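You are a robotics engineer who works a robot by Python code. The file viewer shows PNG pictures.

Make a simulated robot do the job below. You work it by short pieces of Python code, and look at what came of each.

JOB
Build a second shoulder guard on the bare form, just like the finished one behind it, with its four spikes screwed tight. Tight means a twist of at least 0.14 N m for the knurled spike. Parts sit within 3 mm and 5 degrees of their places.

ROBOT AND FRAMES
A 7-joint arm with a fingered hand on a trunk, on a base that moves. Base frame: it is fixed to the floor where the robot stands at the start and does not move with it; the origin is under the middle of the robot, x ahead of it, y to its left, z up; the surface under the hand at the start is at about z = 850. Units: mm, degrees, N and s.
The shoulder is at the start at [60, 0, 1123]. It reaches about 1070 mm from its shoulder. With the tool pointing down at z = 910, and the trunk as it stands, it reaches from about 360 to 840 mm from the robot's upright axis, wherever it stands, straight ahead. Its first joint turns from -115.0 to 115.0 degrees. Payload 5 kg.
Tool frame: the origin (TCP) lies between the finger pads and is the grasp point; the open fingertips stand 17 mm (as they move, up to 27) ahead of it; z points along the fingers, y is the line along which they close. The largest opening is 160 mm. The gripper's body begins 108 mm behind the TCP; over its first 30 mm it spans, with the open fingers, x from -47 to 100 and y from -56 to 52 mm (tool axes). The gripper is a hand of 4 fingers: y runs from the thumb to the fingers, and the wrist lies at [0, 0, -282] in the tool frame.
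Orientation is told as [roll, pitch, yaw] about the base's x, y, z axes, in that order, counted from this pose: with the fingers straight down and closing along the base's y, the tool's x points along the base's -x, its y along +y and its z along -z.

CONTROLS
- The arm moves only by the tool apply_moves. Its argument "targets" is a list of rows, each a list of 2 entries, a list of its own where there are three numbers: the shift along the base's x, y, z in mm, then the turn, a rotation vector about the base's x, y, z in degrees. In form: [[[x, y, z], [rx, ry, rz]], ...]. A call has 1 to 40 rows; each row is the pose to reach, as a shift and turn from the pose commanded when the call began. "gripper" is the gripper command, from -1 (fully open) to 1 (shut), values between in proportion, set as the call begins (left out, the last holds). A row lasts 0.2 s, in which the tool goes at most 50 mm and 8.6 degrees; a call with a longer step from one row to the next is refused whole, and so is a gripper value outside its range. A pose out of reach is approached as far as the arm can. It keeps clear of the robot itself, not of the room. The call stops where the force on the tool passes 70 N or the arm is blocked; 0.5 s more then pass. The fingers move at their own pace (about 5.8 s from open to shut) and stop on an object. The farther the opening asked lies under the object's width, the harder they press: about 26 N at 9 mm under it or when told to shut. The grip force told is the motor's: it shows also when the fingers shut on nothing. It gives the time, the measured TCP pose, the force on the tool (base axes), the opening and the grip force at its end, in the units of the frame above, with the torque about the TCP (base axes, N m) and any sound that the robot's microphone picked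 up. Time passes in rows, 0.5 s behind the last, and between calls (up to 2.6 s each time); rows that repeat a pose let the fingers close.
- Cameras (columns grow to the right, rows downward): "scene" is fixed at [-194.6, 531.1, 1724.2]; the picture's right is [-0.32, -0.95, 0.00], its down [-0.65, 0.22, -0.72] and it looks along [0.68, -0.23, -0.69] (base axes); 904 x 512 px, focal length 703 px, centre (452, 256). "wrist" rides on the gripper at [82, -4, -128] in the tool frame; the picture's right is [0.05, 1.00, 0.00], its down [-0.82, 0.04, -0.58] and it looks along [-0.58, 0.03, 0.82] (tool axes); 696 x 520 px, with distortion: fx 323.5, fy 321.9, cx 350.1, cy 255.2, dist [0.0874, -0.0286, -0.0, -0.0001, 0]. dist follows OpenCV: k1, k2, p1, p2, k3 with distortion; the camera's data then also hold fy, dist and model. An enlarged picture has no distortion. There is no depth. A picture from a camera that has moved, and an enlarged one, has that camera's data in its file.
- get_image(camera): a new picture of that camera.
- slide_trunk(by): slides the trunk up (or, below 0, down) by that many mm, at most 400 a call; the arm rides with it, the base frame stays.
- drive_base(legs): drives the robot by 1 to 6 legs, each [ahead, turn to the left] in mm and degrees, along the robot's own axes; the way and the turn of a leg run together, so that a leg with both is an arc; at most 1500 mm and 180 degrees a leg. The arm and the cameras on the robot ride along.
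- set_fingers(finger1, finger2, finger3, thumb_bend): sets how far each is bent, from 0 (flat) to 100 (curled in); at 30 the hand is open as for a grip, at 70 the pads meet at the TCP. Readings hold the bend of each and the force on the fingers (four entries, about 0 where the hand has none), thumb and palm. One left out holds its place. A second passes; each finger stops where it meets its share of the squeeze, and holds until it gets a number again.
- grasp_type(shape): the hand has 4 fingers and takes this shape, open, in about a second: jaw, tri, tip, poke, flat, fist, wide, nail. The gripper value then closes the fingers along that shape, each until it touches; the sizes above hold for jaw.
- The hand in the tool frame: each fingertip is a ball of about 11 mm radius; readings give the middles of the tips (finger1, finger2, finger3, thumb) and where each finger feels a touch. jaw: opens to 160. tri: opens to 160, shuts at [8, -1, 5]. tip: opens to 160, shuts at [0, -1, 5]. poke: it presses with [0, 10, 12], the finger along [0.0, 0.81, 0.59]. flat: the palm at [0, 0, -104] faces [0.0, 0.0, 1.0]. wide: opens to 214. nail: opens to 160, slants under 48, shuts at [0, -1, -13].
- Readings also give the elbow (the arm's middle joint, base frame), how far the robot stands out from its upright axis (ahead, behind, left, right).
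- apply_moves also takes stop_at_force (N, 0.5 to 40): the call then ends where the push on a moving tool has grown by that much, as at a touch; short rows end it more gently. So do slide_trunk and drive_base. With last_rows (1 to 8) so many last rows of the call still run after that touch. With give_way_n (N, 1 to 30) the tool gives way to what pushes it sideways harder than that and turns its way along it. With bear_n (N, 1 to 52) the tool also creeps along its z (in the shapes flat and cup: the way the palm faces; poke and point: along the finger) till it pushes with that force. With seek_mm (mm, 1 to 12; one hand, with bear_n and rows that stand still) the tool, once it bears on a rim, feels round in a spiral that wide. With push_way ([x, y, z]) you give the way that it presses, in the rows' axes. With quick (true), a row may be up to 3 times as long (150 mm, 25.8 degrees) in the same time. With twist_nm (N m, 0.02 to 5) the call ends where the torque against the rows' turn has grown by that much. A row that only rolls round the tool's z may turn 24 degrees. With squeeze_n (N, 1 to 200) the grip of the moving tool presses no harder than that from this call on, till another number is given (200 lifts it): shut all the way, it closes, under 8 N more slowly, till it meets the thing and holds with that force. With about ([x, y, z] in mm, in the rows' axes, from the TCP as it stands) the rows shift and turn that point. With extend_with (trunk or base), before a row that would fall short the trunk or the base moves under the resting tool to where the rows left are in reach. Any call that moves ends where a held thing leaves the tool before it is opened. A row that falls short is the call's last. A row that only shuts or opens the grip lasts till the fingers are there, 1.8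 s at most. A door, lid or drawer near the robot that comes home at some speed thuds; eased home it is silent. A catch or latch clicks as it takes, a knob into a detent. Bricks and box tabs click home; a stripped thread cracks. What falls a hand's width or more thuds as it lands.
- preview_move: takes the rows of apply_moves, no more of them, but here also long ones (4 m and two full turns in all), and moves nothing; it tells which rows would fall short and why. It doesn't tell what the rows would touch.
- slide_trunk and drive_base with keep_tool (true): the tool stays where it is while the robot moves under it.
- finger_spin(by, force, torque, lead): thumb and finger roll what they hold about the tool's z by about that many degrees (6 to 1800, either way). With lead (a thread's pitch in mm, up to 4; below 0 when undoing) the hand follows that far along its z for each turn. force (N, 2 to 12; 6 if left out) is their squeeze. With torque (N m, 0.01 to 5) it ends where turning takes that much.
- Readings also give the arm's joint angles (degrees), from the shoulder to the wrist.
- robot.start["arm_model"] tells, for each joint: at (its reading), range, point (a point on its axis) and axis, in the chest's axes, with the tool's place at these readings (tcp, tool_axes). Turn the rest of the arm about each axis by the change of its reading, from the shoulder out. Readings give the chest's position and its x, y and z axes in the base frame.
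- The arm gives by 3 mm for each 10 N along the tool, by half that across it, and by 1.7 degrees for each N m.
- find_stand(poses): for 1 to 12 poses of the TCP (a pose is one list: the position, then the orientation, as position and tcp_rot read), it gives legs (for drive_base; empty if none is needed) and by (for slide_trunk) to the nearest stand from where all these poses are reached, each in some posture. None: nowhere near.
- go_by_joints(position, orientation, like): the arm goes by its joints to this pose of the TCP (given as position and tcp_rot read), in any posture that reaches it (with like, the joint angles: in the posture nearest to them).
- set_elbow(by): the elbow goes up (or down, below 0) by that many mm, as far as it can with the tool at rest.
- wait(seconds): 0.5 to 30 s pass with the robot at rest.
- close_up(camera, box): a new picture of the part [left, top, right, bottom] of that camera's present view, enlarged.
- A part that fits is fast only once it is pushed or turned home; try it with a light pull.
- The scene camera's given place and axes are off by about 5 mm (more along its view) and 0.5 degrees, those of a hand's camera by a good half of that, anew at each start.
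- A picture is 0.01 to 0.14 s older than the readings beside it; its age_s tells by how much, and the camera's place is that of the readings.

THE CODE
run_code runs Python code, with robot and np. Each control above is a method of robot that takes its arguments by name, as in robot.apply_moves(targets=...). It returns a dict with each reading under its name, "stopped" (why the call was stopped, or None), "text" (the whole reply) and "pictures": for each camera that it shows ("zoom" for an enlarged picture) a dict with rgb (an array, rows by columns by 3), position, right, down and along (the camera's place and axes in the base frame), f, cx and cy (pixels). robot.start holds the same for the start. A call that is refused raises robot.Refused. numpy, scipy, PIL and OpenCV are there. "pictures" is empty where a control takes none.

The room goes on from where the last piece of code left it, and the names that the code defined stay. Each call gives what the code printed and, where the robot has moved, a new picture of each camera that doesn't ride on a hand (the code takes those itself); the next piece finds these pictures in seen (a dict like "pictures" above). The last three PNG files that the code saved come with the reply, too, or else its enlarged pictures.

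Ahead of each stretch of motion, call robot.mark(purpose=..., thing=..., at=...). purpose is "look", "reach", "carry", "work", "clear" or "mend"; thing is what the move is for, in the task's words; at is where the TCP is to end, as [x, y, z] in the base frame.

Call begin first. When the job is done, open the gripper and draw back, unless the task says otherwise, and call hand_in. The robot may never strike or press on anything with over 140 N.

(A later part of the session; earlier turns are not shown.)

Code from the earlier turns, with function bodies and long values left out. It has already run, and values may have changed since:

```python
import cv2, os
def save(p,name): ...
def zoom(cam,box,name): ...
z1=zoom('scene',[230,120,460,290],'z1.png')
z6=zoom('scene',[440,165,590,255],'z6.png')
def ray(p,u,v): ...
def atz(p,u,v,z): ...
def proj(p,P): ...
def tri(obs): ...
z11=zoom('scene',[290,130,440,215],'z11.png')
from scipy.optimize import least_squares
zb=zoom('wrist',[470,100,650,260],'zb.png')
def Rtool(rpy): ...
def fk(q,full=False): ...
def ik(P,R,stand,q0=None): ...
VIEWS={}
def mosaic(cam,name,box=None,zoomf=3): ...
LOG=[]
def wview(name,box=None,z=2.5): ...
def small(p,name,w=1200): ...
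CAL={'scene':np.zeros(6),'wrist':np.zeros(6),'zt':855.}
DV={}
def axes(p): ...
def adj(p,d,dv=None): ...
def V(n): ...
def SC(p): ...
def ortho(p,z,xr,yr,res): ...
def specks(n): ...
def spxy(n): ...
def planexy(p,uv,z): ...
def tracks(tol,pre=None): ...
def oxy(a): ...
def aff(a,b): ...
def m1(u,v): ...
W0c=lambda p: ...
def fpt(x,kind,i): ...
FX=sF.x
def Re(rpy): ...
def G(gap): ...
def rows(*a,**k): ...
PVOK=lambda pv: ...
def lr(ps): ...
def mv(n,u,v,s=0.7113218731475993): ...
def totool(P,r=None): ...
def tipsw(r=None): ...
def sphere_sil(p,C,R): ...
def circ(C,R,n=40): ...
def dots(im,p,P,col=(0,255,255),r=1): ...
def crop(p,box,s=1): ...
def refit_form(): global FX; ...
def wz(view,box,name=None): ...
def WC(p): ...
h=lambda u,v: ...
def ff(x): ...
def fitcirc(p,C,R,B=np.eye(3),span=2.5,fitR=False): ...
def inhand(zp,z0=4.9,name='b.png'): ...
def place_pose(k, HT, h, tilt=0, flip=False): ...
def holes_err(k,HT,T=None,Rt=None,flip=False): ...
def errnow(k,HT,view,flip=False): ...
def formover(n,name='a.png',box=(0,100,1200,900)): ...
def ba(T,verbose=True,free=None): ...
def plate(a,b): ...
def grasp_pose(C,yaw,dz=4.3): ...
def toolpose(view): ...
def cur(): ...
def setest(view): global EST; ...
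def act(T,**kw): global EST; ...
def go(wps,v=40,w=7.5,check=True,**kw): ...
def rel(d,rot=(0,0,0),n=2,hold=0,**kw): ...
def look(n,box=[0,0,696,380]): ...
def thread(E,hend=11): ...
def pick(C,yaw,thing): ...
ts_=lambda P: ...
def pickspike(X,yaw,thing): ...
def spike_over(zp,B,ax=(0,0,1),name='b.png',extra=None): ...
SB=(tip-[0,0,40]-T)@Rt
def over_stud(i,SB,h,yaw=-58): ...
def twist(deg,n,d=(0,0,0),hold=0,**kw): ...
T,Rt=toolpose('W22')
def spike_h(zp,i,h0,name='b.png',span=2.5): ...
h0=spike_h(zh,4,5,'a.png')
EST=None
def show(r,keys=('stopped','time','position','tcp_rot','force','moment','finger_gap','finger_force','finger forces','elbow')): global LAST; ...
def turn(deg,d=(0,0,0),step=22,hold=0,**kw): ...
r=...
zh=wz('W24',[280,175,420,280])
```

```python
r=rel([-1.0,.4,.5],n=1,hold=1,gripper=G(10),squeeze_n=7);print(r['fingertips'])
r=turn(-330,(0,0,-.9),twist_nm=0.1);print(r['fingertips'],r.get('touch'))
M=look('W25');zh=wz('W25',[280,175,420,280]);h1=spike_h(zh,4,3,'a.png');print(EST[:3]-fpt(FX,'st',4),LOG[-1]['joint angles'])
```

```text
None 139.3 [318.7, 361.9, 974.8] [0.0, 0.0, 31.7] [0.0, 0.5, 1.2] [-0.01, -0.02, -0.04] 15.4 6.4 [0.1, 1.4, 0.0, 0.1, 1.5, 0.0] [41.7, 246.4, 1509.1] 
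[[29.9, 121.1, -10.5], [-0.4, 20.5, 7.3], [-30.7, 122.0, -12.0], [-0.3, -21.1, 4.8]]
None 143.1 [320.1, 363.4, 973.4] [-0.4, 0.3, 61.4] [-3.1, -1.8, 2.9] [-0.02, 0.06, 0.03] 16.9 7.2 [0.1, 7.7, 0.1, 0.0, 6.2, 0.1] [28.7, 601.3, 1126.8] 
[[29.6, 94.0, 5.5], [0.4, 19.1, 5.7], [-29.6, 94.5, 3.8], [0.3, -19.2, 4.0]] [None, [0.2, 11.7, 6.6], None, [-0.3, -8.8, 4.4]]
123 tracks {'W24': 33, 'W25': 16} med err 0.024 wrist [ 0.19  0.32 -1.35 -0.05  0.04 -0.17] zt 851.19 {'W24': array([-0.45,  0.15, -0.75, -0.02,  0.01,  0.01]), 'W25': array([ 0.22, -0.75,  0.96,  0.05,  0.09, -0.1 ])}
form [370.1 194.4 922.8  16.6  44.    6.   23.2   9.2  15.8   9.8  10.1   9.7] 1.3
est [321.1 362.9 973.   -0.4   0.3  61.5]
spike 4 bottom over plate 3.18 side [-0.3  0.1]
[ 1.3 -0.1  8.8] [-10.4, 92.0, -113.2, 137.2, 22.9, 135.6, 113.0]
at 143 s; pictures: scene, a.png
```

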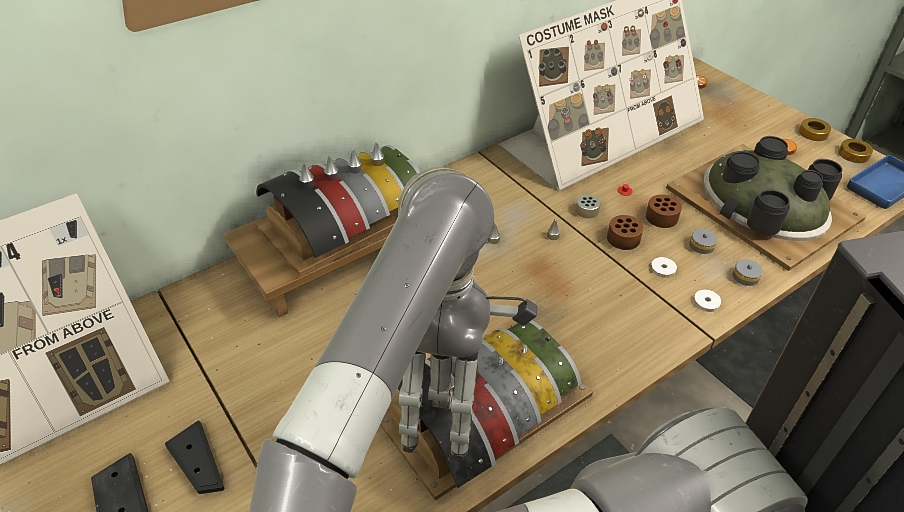

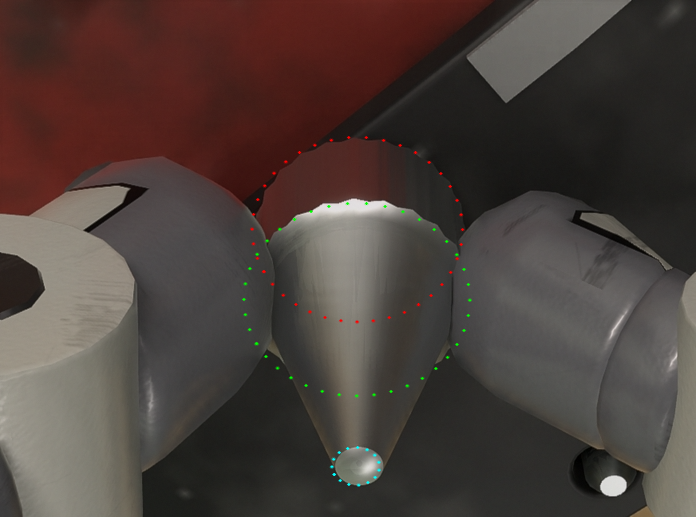

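```python
def turn(deg,d=(0,0,0),step=22,hold=0,pre=0,**kw):
    n=int(np.ceil(abs(deg)/step+1));st=np.ones(n);st[0]=st[-1]=.5;fr=np.cumsum(st)/st.sum()
    T=[[[0,0,0],[0,0,0]]]*pre+[[(np.array(d,float)*f_).tolist(),[0,0,float(deg*f_)]] for f_ in fr];T+=[T[-1]]*hold
    return act(T,**kw)
def speckmap():
    global SMAP
    out=[]
    for t in tracks(1.0):
        P=[];W=[]
        for n,i in t.items():
            p=V(n);xy,tt=planexy(p,p['sp'][i:i+1,:2],CAL['zt']);P.append(xy[0]);W.append(1/(0.04+0.2*tt[0]/p['f'])**2);sg=p['sp'][i,2]
        out.append([*np.average(P,0,W),sg])
    SMAP=np.array(out)
speckmap();NQ=[0]
def qlook():
    # localise one wrist view against the fixed speck map
    NQ[0]+=1;n='Q%d'%NQ[0];wview(n,[0,0,696,420],2);specks(n);sp=VIEWS[n].pop('sp');DV[n]=np.zeros(6)
    for tol in(4,1.0):
        xy,_=planexy(V(n),sp[:,:2],CAL['zt']);D=np.linalg.norm(xy[:,None]-SMAP[None,:,:2],axis=2)+1000*(sp[:,2:3]!=SMAP[None,:,2]);k=D.argmin(1);ok=D.min(1)<tol
        def f(x):
            DV[n]=x;p=V(n);xy,t=planexy(p,sp[ok,:2],CAL['zt']);e=((xy-SMAP[k[ok],:2])/(0.04+0.2*t/p['f'])[:,None]).ravel()
            return np.r_[np.sign(e)*np.sqrt(4*np.log1p(e*e/4)),x/[.9,.9,.9,.1,.1,.1]]
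        DV[n]=least_squares(f,DV[n],x_scale='jac').x
    setest(n);print('est',EST,'specks',ok.sum());return n
def check(i,h,name='a.png'):
    n=qlook();zh=wz(n,[280,175,420,280]);h=spike_h(zh,i,h,name);print(' tcp - seat',EST[:3]-fpt(FX,'sb',i)-[0,0,12]);return h
for k in range(2):
    r=turn(330,(-.5 if k==0 else 0,0,0),pre=1,gripper=G(27));assert r['stopped'] is None
    r=turn(-330,(0,0,-.8),pre=2,gripper=G(10),squeeze_n=7,twist_nm=0.1)
    if r['stopped']: break
h1=check(4,1.4)
```

```text
None 148.0 [317.3, 364.3, 973.3] [-0.3, -0.2, 32.2] [-0.5, 1.0, -0.2] [-0.06, -0.02, -0.02] 27.4 0.1 [0.0, 0.1, 0.0, 0.0, 0.0, 0.0] [42.4, 249.1, 1507.5] 
None 152.6 [318.9, 362.4, 972.1] [-0.3, 0.3, 61.5] [-3.1, 2.1, 1.8] [-0.01, 0.05, 0.0] 18.1 7.2 [0.0, 7.9, 0.0, 0.1, 5.0, 0.0] [27.1, 600.7, 1128.4] 
None 157.5 [319.8, 363.9, 974.0] [0.0, -0.2, 32.0] [0.8, -0.4, 0.0] [0.02, 0.02, 0.04] 26.3 0.1 [0.0, 0.0, 0.0, 0.1, 0.0, 0.0] [43.1, 248.0, 1508.8] 
None 162.2 [318.3, 363.6, 972.0] [-0.2, 0.0, 61.5] [-0.8, -0.6, 3.5] [-0.01, -0.01, 0.01] 18.5 7.0 [0.0, 6.5, 0.0, 0.0, 6.7, 0.0] [22.2, 600.9, 1134.3] 
est [319.8 363.1 970.8  -0.2   0.   61.5] specks 22
spike 4 bottom over plate 1.46 side [-0.2  0.1]
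 tcp - seat [-0.1  0.1 18. ]
at 162 s; pictures: scene, a.png
```

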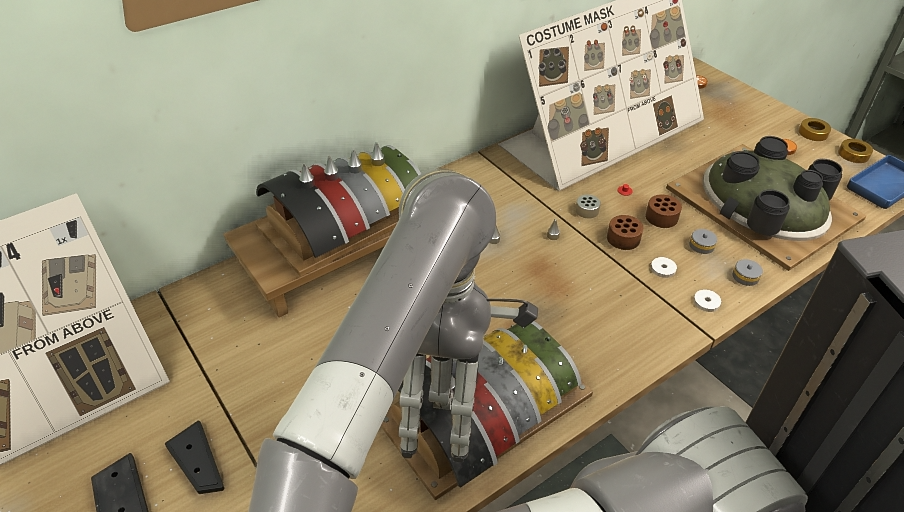

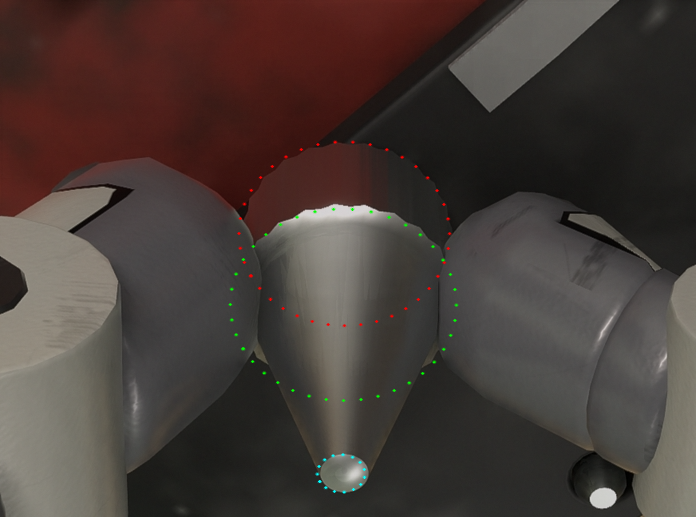

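```python
r=turn(330,(0,0,.5),pre=1,gripper=G(27));assert r['stopped'] is None
r=turn(-330,(0,0,-.8),pre=2,gripper=G(10),squeeze_n=8,twist_nm=0.08)
if not r['stopped']:
    r=turn(330,(0,0,.5),pre=1,gripper=G(27));assert r['stopped'] is None
    r=turn(-330,(0,0,-.7),step=12,pre=2,gripper=G(10),squeeze_n=10,twist_nm=0.08)
print(r['text'])
h1=check(4,0)
```

```text
None 166.8 [318.7, 363.5, 971.8] [-0.2, 0.0, 32.1] [-0.8, 0.0, -0.5] [0.0, 0.01, 0.01] 28.2 0.0 [0.1, 0.0, 0.1, 0.0, 0.0, 0.0] [47.4, 247.2, 1506.5] 
None 171.4 [319.3, 365.5, 971.0] [-0.5, -0.3, 61.5] [0.8, 3.3, 4.1] [0.02, -0.02, 0.0] 17.0 8.2 [0.0, 9.6, 0.1, 0.1, 8.9, 0.0] [21.5, 599.5, 1138.2] 
None 176.8 [317.2, 363.7, 972.5] [-0.2, -0.3, 32.0] [-0.3, 0.2, 0.4] [-0.01, -0.06, -0.01] 27.0 0.0 [0.0, 0.1, 0.0, 0.1, 0.1, 0.0] [44.5, 246.1, 1507.3] 
None 184.4 [318.9, 365.2, 971.6] [-0.2, -0.1, 61.7] [-1.7, 1.1, 4.2] [-0.03, 0.02, 0.01] 18.7 10.4 [0.0, 10.1, 0.0, 0.1, 9.4, 0.0] [18.0, 600.7, 1146.7] 
time: 184.4
position: [318.9, 365.2, 971.6]
tcp_rot: [-0.2, -0.1, 61.7]
force: [-1.7, 1.1, 4.2]
moment: [-0.03, 0.02, 0.01]
finger_gap: 18.7
finger_force: 10.4
shape: tip
bend: [15.0, 67.0, 27.0, 65.0]
finger forces: [0.0, 10.1, 0.0, 0.1, 9.4, 0.0]
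fingertips: [[29.9, 107.6, -1.0], [-0.1, 17.0, 6.6], [-30.4, 93.4, 4.1], [-0.1, -20.8, 4.3]]
touch: [-, [1.3, 9.4, 6.3], -, [0.4, -11.9, 6.6]]
joint angles: [-11.9, 88.8, -111.7, 137.6, 26.1, 130.0, 117.5]
elbow: [18.0, 600.7, 1146.7]
joints allow a turn about the tool's z of: [80.0, -360.0]
trunk travel left (down, up): [-732.0, 258.0]
robot x, y, heading: [16.1, 155.0, 84.0]
stands out: [524.0, 302.0, 345.0, 357.0]
chest position: [15.4, 152.7, 1126.3]
chest axes: [[0.1033, 0.9947, 0.0], [-0.9947, 0.1033, -0.0003], [-0.0003, 0.0, 1.0]]
est [320.1 364.6 971.7  -0.1  -0.2  61.7] specks 22
spike 4 bottom over plate 0.96 side [-0.2  0.1]
 tcp - seat [ 0.3  1.6 18.8]
at 184 s; pictures: scene, a.png
```

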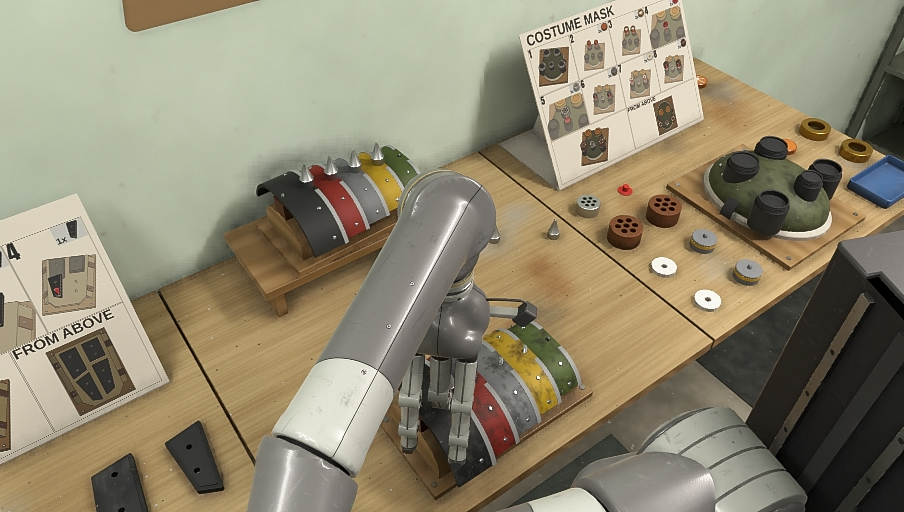

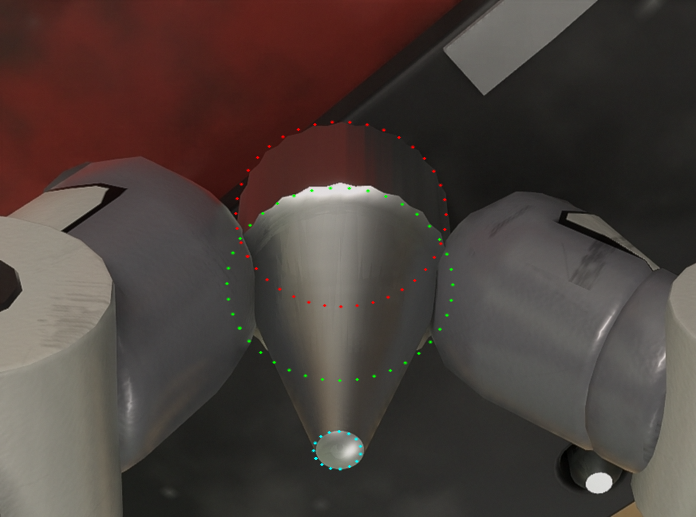

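```python
C=fpt(FX,'sb',5)+[0,0,6];ob=[];ims_=[]
for n in('W20','W21','W23','W25','Q1','Q2'):
    p=V(n);u,v=proj(p,C)[0];q=crop(p,[u-30,v-30,u+30.01,v+30.01],4);c=fitcirc(q,C,3.95,span=1.2)[0];ob.append((q,*proj(q,c)[0]));im=q['rgb'].copy();dots(im,q,circ(c,3.95,20),(255,0,255),.8);ims_.append(im)
print(tri(ob),C);save((np.hstack(ims_).astype(float)*1.8).clip(0,255).astype(np.uint8),'b.png')
# model: tip of spike 4 against its high pin
obs_t=[];obs_p=[];ims_=[]
for p in (SC(z1),V('W1')):
    for X,R_,L in((tri([(SC(z11),84,205),mv('W1',431,557)])[0],2,obs_t),(tri([(SC(z1),265,224),mv('W1',499,543)])[0],1.5,obs_p)):
        u,v=proj(p,X)[0];q=crop(p,[u-20,v-20,u+20.01,v+20.01],8);L.append(q);ims_.append(q['rgb'])
save(np.hstack(ims_),'a.png')
```

```text
(array([307.6, 405.3, 953.8]), [np.float64(0.03597191847250364), np.float64(0.02674077897633349), np.float64(0.20735179011000318), np.float64(0.1779898084702529), np.float64(0.3585879215083564), np.float64(0.0901570823197809)]) [307.3 405.2 952.9]
at 184 s; pictures: b.png, a.png
```

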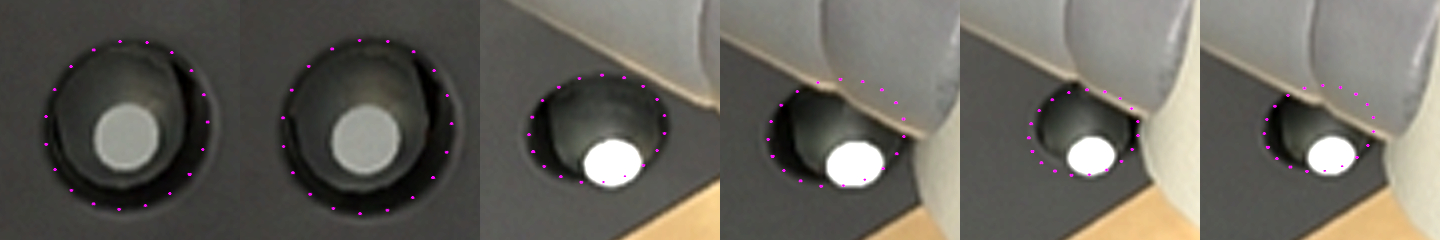

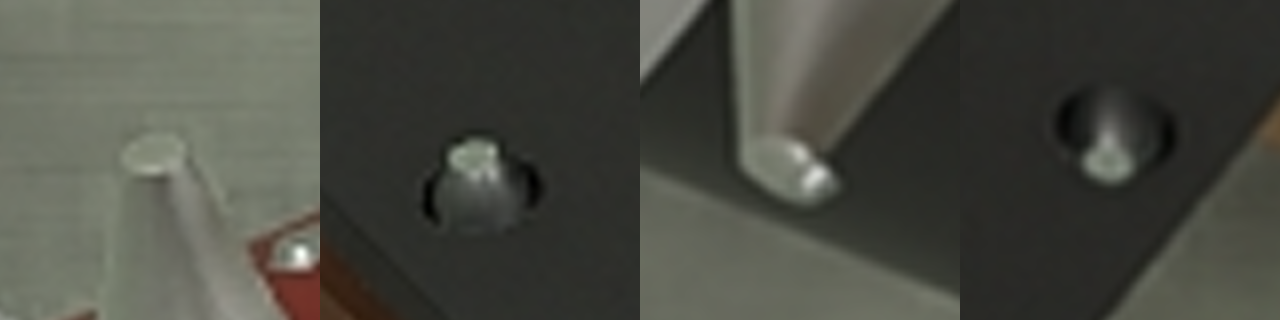

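```python
r=turn(90,(-.2,-1.1,.6),pre=1,gripper=G(27));assert r['stopped'] is None
h1=check(4,1,'a.png');e=EST[:3]-fpt(FX,'sb',4)-[0,0,12]
r=rel([-e[0]*.7,-e[1]*.7,18.3-e[2]],n=1,hold=2,gripper=G(8),squeeze_n=24);print(r['fingertips'],r.get('touch'))
r=turn(-90,step=4,twist_nm=0.18);print(r['text'])
h1=check(4,1,'b.png')
```

```text
None 187.7 [319.2, 363.8, 971.3] [-0.2, -0.1, 152.4] [0.5, 0.2, 0.4] [0.01, 0.02, 0.0] 27.3 0.1 [0.0, 0.0, 0.1, 0.0, 0.0, 0.0] [-21.7, 562.0, 1295.9] 
est [ 319.   363.5  971.6   -0.3   -0.2 -207.7] specks 8
spike 4 bottom over plate 0.77 side [0.  0.1]
 tcp - seat [-0.9  0.5 18.7]
None 190.1 [318.0, 361.9, 971.2] [-0.3, -0.2, 151.8] [0.7, 3.0, 0.0] [0.05, -0.04, -0.07] 18.0 24.5 [0.0, 20.4, 0.0, 0.0, 22.3, 0.1] [-19.3, 563.1, 1289.6] {'mean force': [0.05, 1.02, 0.23]}
[[30.5, 98.9, 3.2], [0.0, 17.3, 5.6], [-30.4, 107.9, -1.5], [-0.2, -20.3, 2.5]] [None, [1.2, 9.0, 5.6], None, [-1.7, -12.3, 4.8]]
None 196.6 [315.6, 358.5, 971.8] [-0.4, 0.2, 62.1] [-5.8, -4.5, 6.2] [-0.04, 0.06, 0.08] 17.0 18.1 [0.0, 16.5, 0.0, 0.1, 10.8, 0.0] [16.5, 600.3, 1145.3] 
time: 196.6
position: [315.6, 358.5, 971.8]
tcp_rot: [-0.4, 0.2, 62.1]
force: [-5.8, -4.5, 6.2]
moment: [-0.04, 0.06, 0.08]
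finger_gap: 17.0
finger_force: 18.1
shape: tip
bend: [18.0, 68.0, 18.0, 66.0]
finger forces: [0.0, 16.5, 0.0, 0.1, 10.8, 0.0]
fingertips: [[29.9, 105.1, -1.4], [0.4, 15.9, 4.9], [-30.0, 105.1, -0.9], [0.4, -18.4, 1.8]]
touch: [-, [-3.2, 10.3, 6.8], -, [-2.2, -10.6, 7.0]]
joint angles: [-11.9, 88.5, -112.0, 138.0, 25.6, 129.3, 116.9]
elbow: [16.5, 600.3, 1145.3]
joints allow a turn about the tool's z of: [80.0, -360.0]
trunk travel left (down, up): [-731.0, 259.0]
robot x, y, heading: [16.1, 154.9, 84.0]
stands out: [524.0, 302.0, 345.0, 353.0]
chest position: [14.9, 151.9, 1125.8]
chest axes: [[0.1034, 0.9946, 0.0005], [-0.9946, 0.1034, -0.0006], [-0.0007, -0.0005, 1.0]]
est [317.5 358.8 973.1  -0.4   0.2  62.1] specks 21
spike 4 bottom over plate 1.03 side [-0.2  0.1]
 tcp - seat [-2.4 -4.3 20.2]
at 197 s; pictures: scene, a.png, b.png
```

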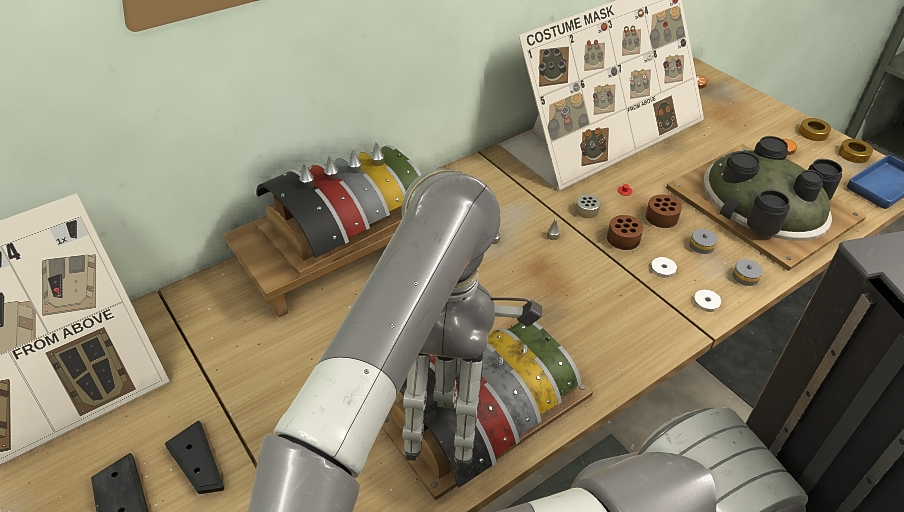

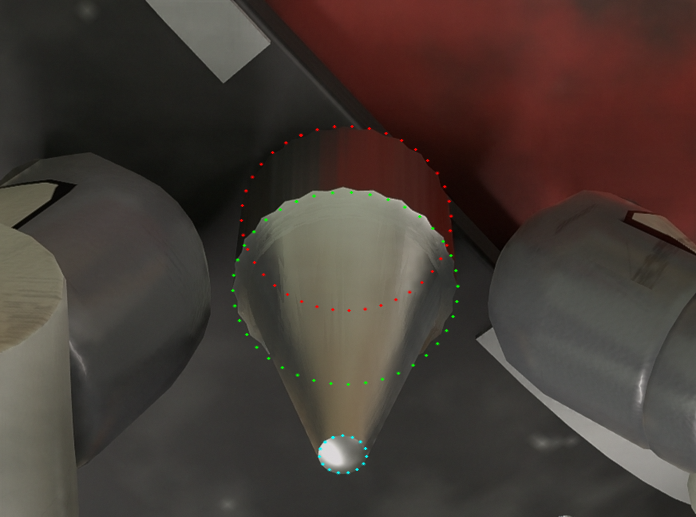

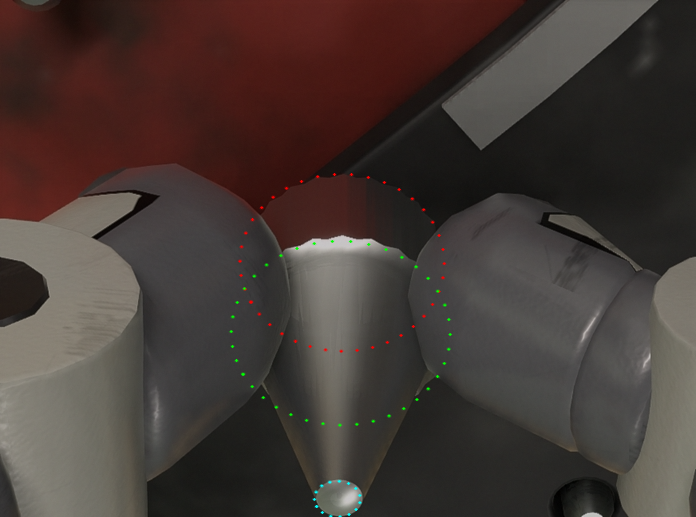

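```python
print(set(l.split(':')[0] for r in LOG for l in r['text'].split('\n')))
def unwrap_rim(p,i,h):
    C=fpt(FX,'sb',i)+[0,0,12+h+14];d=p['position']-C;a0=np.degrees(np.arctan2(d[1],d[0]));a0=round(a0/15)*15
    th=np.radians(np.arange(a0-75,a0+75,.15));rr=np.arange(12.5,9,-.035)
    P=C+np.stack([np.outer(rr,np.cos(th)),np.outer(rr,np.sin(th)),np.zeros((len(rr),len(th)))],-1).reshape(-1,3)
    uv=proj(p,P).reshape(len(rr),len(th),2).astype(np.float32);im=cv2.remap(p['rgb'],uv[...,0],uv[...,1],cv2.INTER_CUBIC)
    im[:12,::100]=(0,255,0);cv2.putText(im,str(a0),(3,90),0,.6,(0,255,255),1);return im
save(np.vstack([unwrap_rim(V(n),4,h) for n,h in(('W22',4.63),('W23',3.99),('W24',3.9),('W25',3.18),('Q1',1.46),('Q2',.96),('Q3',.77),('Q4',1.03))]),'a.png')
```

```text
{'stopped in row 6', 'fingertips', 'fingers rolled', 'force', 'joint angles', 'tcp_rot', 'finger_force', 'stopped in row 10', 'chest position', 'trunk travel left (down, up)', 'moment', 'stands out', 'strokes', 'finger_gap', 'time', 'shape', "joints allow a turn about the tool's z of", 'stopped in row 8', 'position', 'touch', 'robot x, y, heading', 'bend', 'mean force', 'chest axes', 'finger forces', 'elbow'}
at 197 s; pictures: a.png
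```

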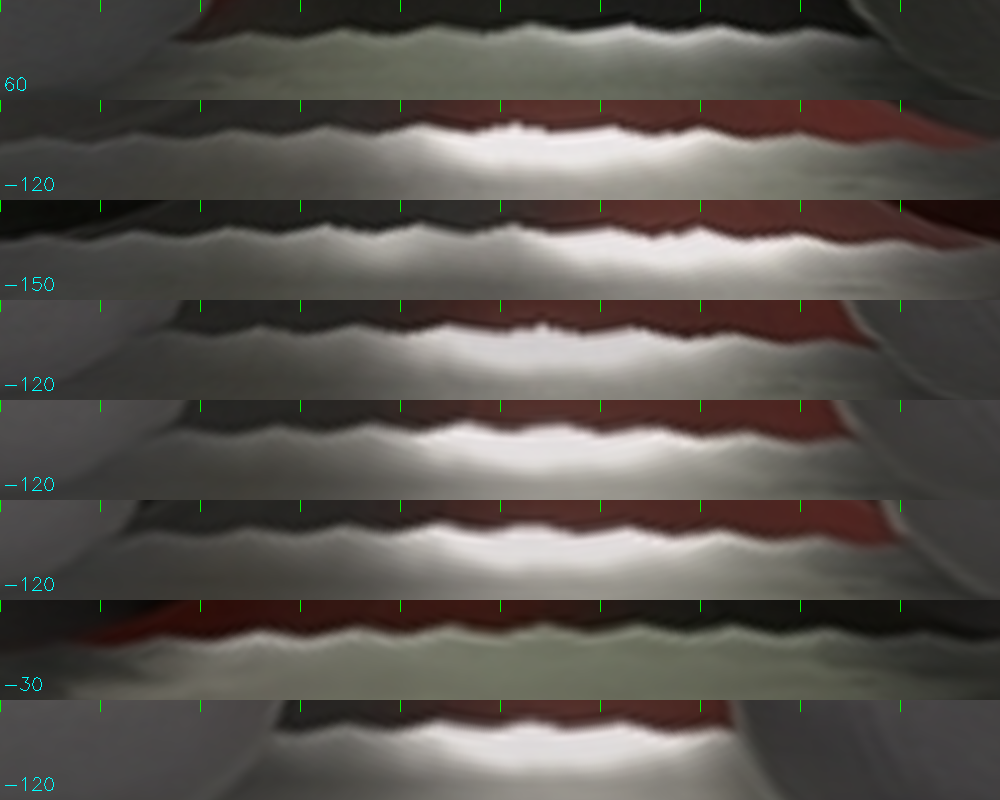

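```python
r=turn(60,(0,0,0),pre=1,gripper=G(27));assert r['stopped'] is None
h1=check(4,1,'a.png');e=EST[:3]-fpt(FX,'sb',4)-[0,0,12]
r=rel([-e[0]*.8,-e[1]*.8,17.3-e[2]],n=1)
r=robot.finger_spin(by=30,force=12,torque=0.17,lead=1.0);EST=None;show(r);print(r['text'])
h1=check(4,1,'b.png')
```

```text
None 199.9 [319.3, 362.0, 971.7] [-0.1, -0.1, 122.3] [-0.8, -0.8, 0.3] [-0.01, 0.0, 0.0] 27.6 0.1 [0.0, 0.1, 0.1, 0.0, 0.0, 0.1] [-9.5, 578.3, 1240.9] 
est [ 318.7  361.5  971.1   -0.2   -0.2 -237.7] specks 21
spike 4 bottom over plate 0.61 side [-0.1 -0.1]
 tcp - seat [-1.2 -1.5 18.3]
None 200.4 [319.4, 364.1, 971.4] [-0.1, -0.1, 122.0] [-0.9, -1.4, 2.8] [-0.03, 0.1, 0.03] 28.0 0.0 [0.1, 2.8, 0.0, 0.0, 0.1, 0.1] [-10.8, 582.3, 1236.0] 
None 205.6 [319.6, 361.6, 971.0] [-0.1, -0.2, 92.0] [0.5, -0.8, -0.1] [0.0, -0.02, 0.01] 26.5 0.0 [0.0, 0.1, 0.1, 0.1, 0.0, 0.0] [4.8, 592.4, 1197.6] {'mean force': [-0.17, -0.55, 0.3], 'fingers rolled': 30.0, 'strokes': 1}
time: 205.6
position: [319.6, 361.6, 971.0]
tcp_rot: [-0.1, -0.2, 92.0]
force: [0.5, -0.8, -0.1]
mean force: [-0.17, -0.55, 0.3]
moment: [0.0, -0.02, 0.01]
finger_gap: 26.5
finger_force: 0.0
shape: tip
bend: [7.0, 63.0, 7.0, 63.0]
finger forces: [0.0, 0.1, 0.1, 0.1, 0.0, 0.0]
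fingertips: [[30.3, 118.0, -9.6], [0.2, 24.1, 6.1], [-30.1, 117.9, -8.7], [0.3, -25.4, 4.1]]
joint angles: [-14.3, 80.5, -108.9, 137.8, 30.4, 117.2, 96.7]
elbow: [4.8, 592.4, 1197.6]
trunk travel left (down, up): [-731.0, 259.0]
robot x, y, heading: [16.1, 155.0, 84.0]
stands out: [520.0, 302.0, 345.0, 361.0]
chest position: [16.4, 152.1, 1127.7]
chest axes: [[0.1034, 0.9946, -0.0001], [-0.9946, 0.1034, 0.0], [0.0, 0.0001, 1.0]]
fingers rolled: 30.0
strokes: 1
est [ 319.8  360.5  971.8   -0.1   -0.2 -267.9] specks 26
spike 4 bottom over plate 0.69 side [-0. -0.]
 tcp - seat [-0.  -2.6 18.9]
at 206 s; pictures: scene, a.png, b.png
```

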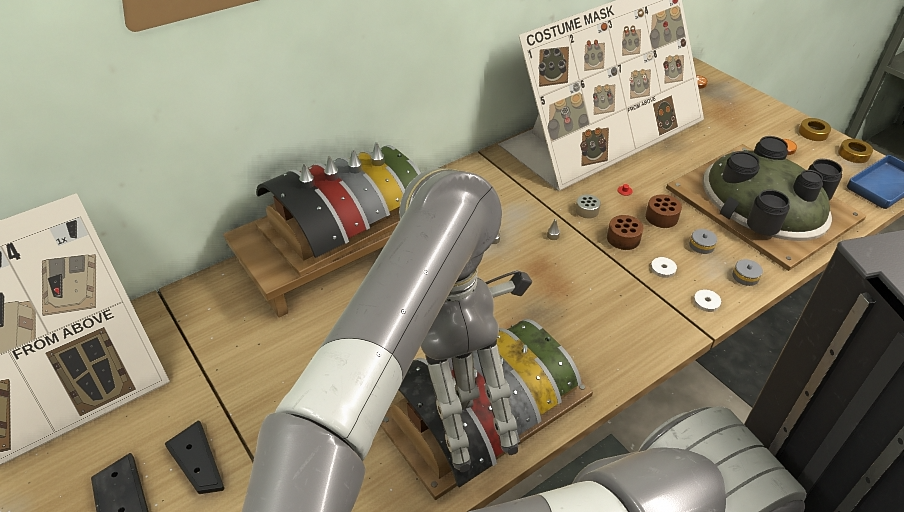

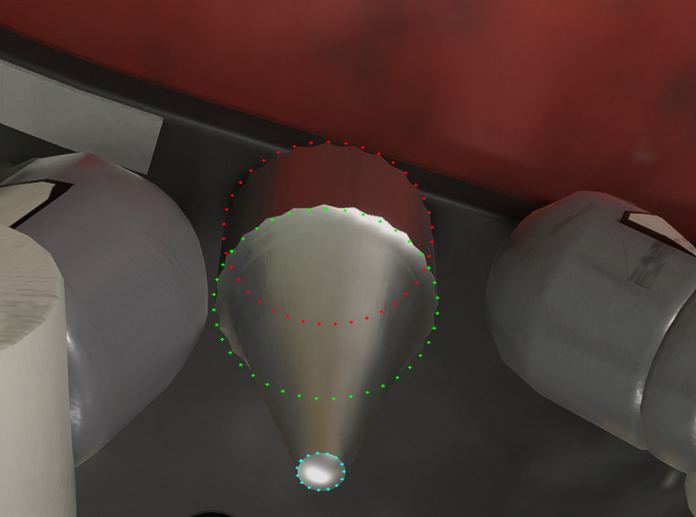

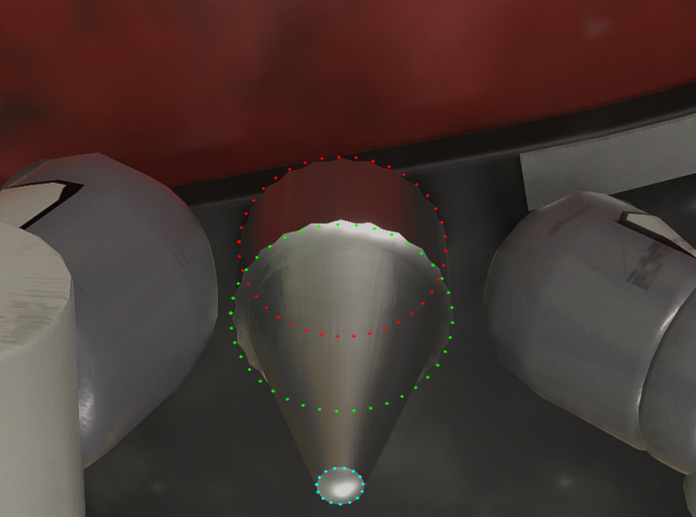

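```python
e=EST[:3]-fpt(FX,'sb',4)-[0,0,12]
r=rel([-e[0]*.9,-e[1]*.9,18.0-e[2]],n=1)
r=rel([0,0,0],n=3,gripper=1,squeeze_n=200);print(r['fingertips'],r.get('touch'))
h1=check(4,.7,'a.png');na='Q%d'%NQ[0]
r=turn(-7.5,step=2.5,twist_nm=0.15);print(r['text'])
h2=check(4,.7,'b.png');nb='Q%d'%NQ[0]
save(np.vstack([unwrap_rim(V(n),4,h) for n,h in(('Q5',.61),('Q6',.69),(na,h1),(nb,h2))]),'c.png')
```

```text
None 206.3 [320.4, 363.4, 970.4] [0.0, -0.2, 92.1] [-0.4, -1.3, 2.6] [0.01, 0.02, 0.01] 27.6 0.0 [0.0, 2.4, 0.0, 0.0, 0.0, 0.0] [1.0, 596.4, 1196.8] 
None 208.2 [319.4, 362.4, 970.5] [-0.1, -0.2, 92.0] [-1.1, 0.5, -0.3] [-0.01, -0.01, -0.04] 19.3 26.4 [0.0, 22.0, 0.0, 0.0, 21.5, 0.0] [2.6, 594.4, 1197.7] {'mean force': [-0.87, -0.25, 1.48]}
[[29.9, 108.1, -3.0], [0.0, 18.4, 4.9], [-29.9, 101.7, 2.5], [0.0, -19.1, 3.6]] [None, [0.2, 10.9, 5.4], None, [-0.2, -10.2, 4.3]]
est [ 320.4  362.9  970.4   -0.1   -0.2 -268. ] specks 25
spike 4 bottom over plate 0.97 side [-0.1 -0. ]
 tcp - seat [ 0.6 -0.1 17.5]
None 209.3 [319.4, 362.3, 970.8] [-0.3, -0.1, 84.6] [-0.7, -0.4, 0.2] [-0.04, -0.06, 0.15] 19.0 25.6 [0.0, 22.2, 0.1, 0.0, 21.7, 0.1] [6.1, 599.2, 1182.7] 
time: 209.3
position: [319.4, 362.3, 970.8]
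tcp_rot: [-0.3, -0.1, 84.6]
force: [-0.7, -0.4, 0.2]
moment: [-0.04, -0.06, 0.15]
finger_gap: 19.0
finger_force: 25.6
shape: tip
bend: [26.0, 67.0, 27.0, 66.0]
finger forces: [0.0, 22.2, 0.1, 0.0, 21.7, 0.1]
fingertips: [[29.8, 96.2, 4.0], [0.0, 18.4, 4.9], [-28.9, 93.8, 3.9], [0.0, -19.1, 3.6]]
touch: [-, [0.0, 12.0, 5.0], -, [-0.1, -9.8, 4.0]]
joint angles: [-14.0, 82.7, -109.4, 137.8, 30.0, 120.0, 102.4]
elbow: [6.1, 599.2, 1182.7]
joints allow a turn about the tool's z of: [110.0, -360.0]
trunk travel left (down, up): [-731.0, 259.0]
robot x, y, heading: [16.1, 155.0, 84.0]
stands out: [522.0, 302.0, 345.0, 357.0]
chest position: [16.3, 152.0, 1127.7]
chest axes: [[0.1034, 0.9946, 0.0], [-0.9946, 0.1034, 0.0], [0.0, 0.0001, 1.0]]
est [ 320.5  362.8  970.6   -0.3   -0.1 -275.3] specks 29
spike 4 bottom over plate 1.07 side [-0.2  0. ]
 tcp - seat [ 0.6 -0.3 17.7]
at 209 s; pictures: scene, a.png, b.png, c.png
```

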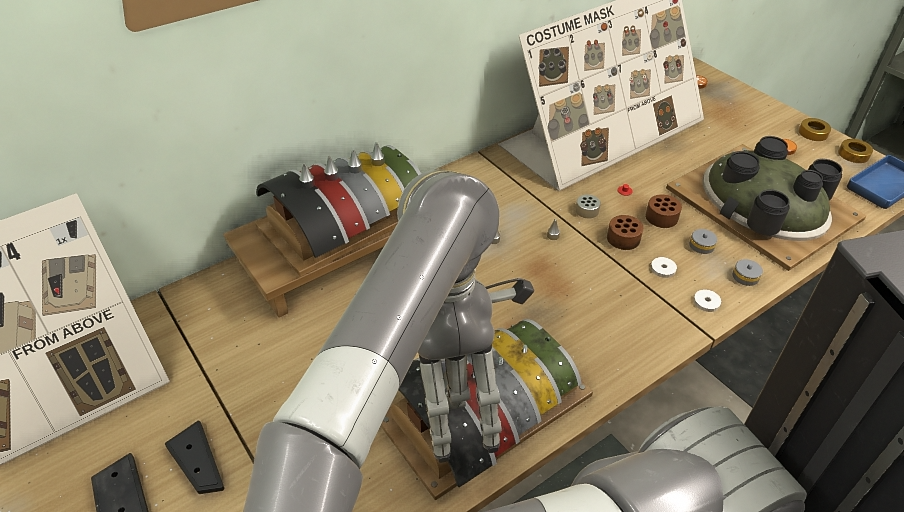

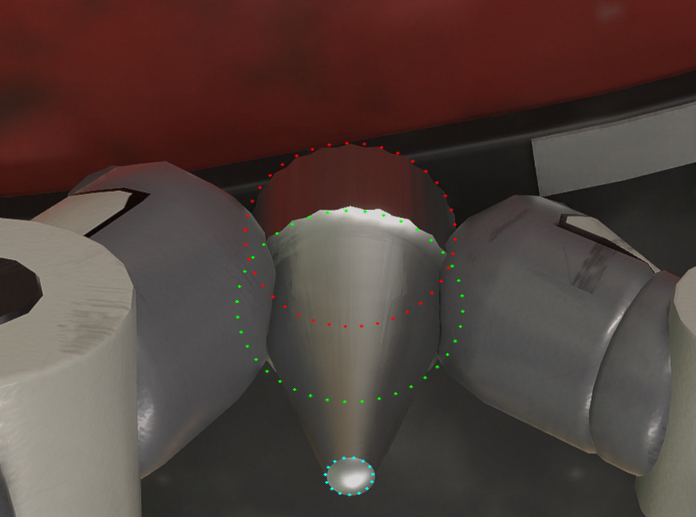

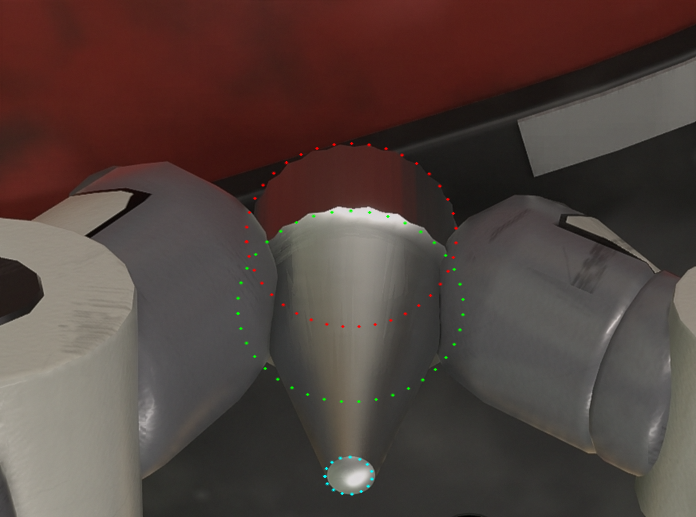

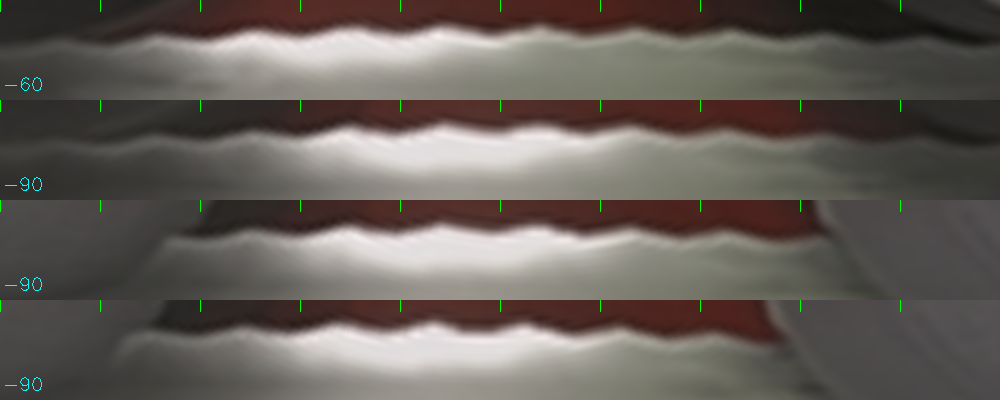

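```python
def mz(n=4):
    out=[]
    for _ in range(n):
        r=robot.wait(seconds=0.5);LOG.append({k:v for k,v in r.items() if k!='pictures'});out.append(r['moment'][2])
    print('Mz',out,'mean',round(np.mean(out),3),r['mean force'],r['finger forces'],r['time']);return np.mean(out)
mz(5)
```

```text
Mz [0.18, 0.16, 0.17, 0.15, 0.15] mean 0.162 [0.04, -1.07, 0.35] [0.0, 22.0, 0.0, 0.0, 21.9, 0.1] 211.8
at 212 s; pictures: scene
```

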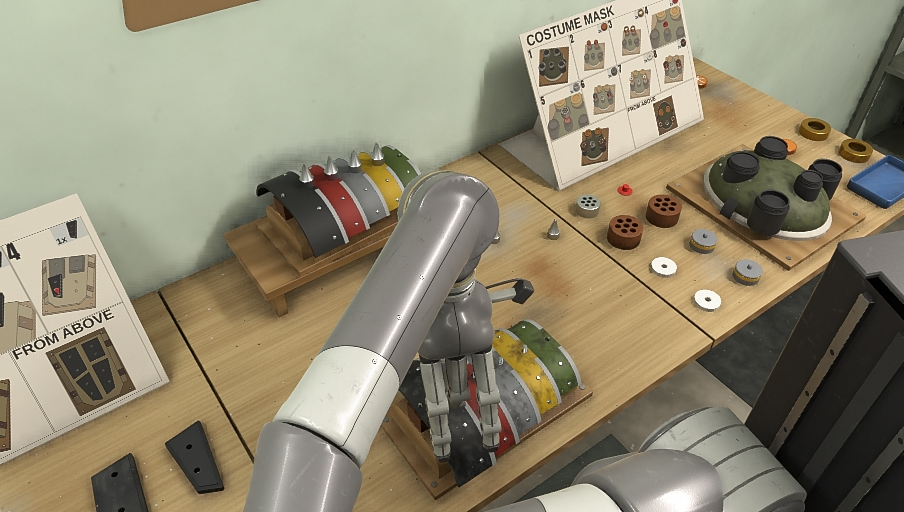

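```python
r=turn(-5,step=2.5);mz(3);print(LOG[-1]['touch'])
h3=check(4,.7,'b.png');nc='Q%d'%NQ[0]
save(np.vstack([unwrap_rim(V(n),4,h) for n,h in((na,h1),(nb,h2),(nc,h3))]),'c.png')
print('free Mz',np.mean([r['moment'][2] for r in LOG if r['finger_force']<1]),np.std([r['moment'][2] for r in LOG if r['finger_force']<1]))
```

```text
None 212.6 [319.7, 364.2, 970.4] [-0.3, -0.4, 80.1] [1.5, -1.3, 3.1] [-0.03, -0.09, 0.22] 19.0 26.0 [0.0, 22.6, 0.1, 0.0, 24.4, 0.0] [4.2, 596.5, 1177.5] 
Mz [0.22, 0.22, 0.25] mean 0.23 [0.4, -0.53, 2.4] [0.0, 22.9, 0.0, 0.0, 23.7, 0.0] 214.1
[None, [-0.8, 10.0, 6.2], None, [1.1, -10.3, 6.2]]
est [ 320.5  362.7  971.2   -0.2   -0.3 -279.9] specks 26
spike 4 bottom over plate 0.99 side [-0.2  0. ]
 tcp - seat [ 0.6 -0.4 18.3]
free Mz 0.004594594594594595 0.01980916994790129
at 214 s; pictures: scene, b.png, c.png
```

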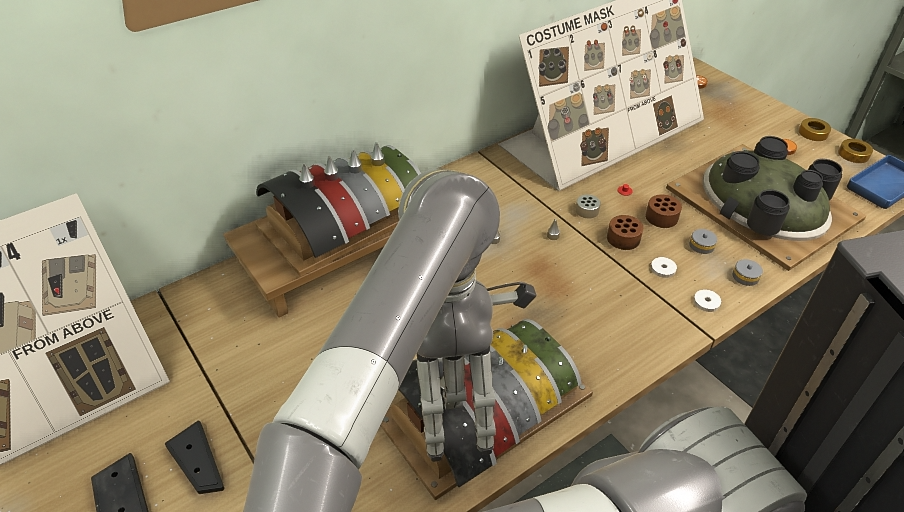

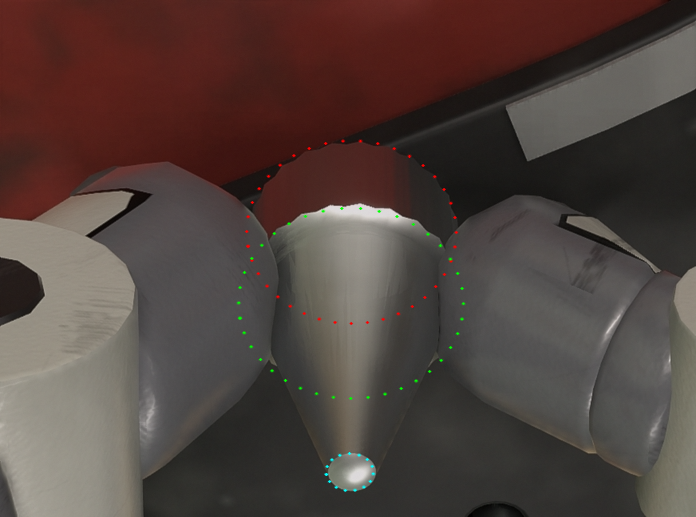

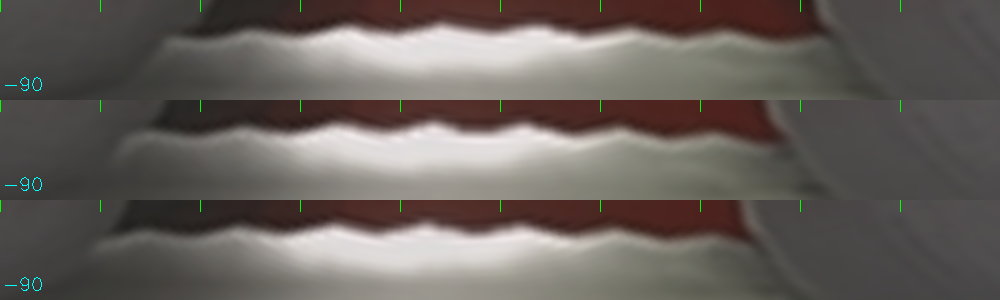

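```python
Dp=np.mean([atz(SC(z6),681,312,CAL['zt']+40),atz(W0c(zb),178.5,118.5,CAL['zt']+40)],0);print(Dp)
robot.mark(purpose='clear',thing='first spike',at=[335,350,1045])
r=rel([0,0,.5],n=1,hold=1,gripper=G(36))
r=go([[320,363,1022,-280],[335,350,1045,-270]])
robot.mark(purpose='reach',thing='second spike',at=[float(Dp[0]),float(Dp[1]),868])
r=go([[470,210,1045,-175],[610,80,1000,-85],[Dp[0],Dp[1],955,-73],[Dp[0],Dp[1],925,-73]]);print(r['joint angles'])
n=qlook();zh=wz(n,[280,130,420,235]);p=WC(zh);Dp2=fitcirc(p,Dp,2)[0];print(Dp2);spike_over(zh,Dp2-[0,0,40]);small(VIEWS[n],'m.png',900)
```

```text
[640.6  54.8 891.2]
None 215.8 [319.5, 364.3, 970.4] [0.0, -0.3, 79.7] [-1.0, -0.2, 1.8] [0.0, 0.06, 0.0] 35.7 0.0 [0.0, 1.3, 0.0, 0.0, 0.0, 0.0] [9.9, 595.2, 1180.1] 
None 217.3 [332.9, 351.9, 1044.9] [0.2, 0.1, 89.3] [0.4, -0.1, -0.3] [-0.02, 0.01, 0.02] 35.3 0.0 [0.1, 0.0, 0.0, 0.1, 0.1, 0.0] [15.4, 575.9, 1262.1] 
None 223.8 [637.9, 53.9, 922.5] [0.1, 0.4, -73.8] [0.3, -0.5, 0.2] [0.0, 0.02, 0.01] 35.0 0.1 [0.1, 0.0, 0.0, 0.1, 0.0, 0.0] [331.5, 242.5, 1360.0] 
[74.1, 47.9, -38.6, 81.8, 11.9, 72.5, -71.3]
est [638.4  53.  923.    0.    0.4 -73.6] specks 21
[640.9  54.7 891.2]
at 224 s; pictures: scene, b.png, m.png
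```

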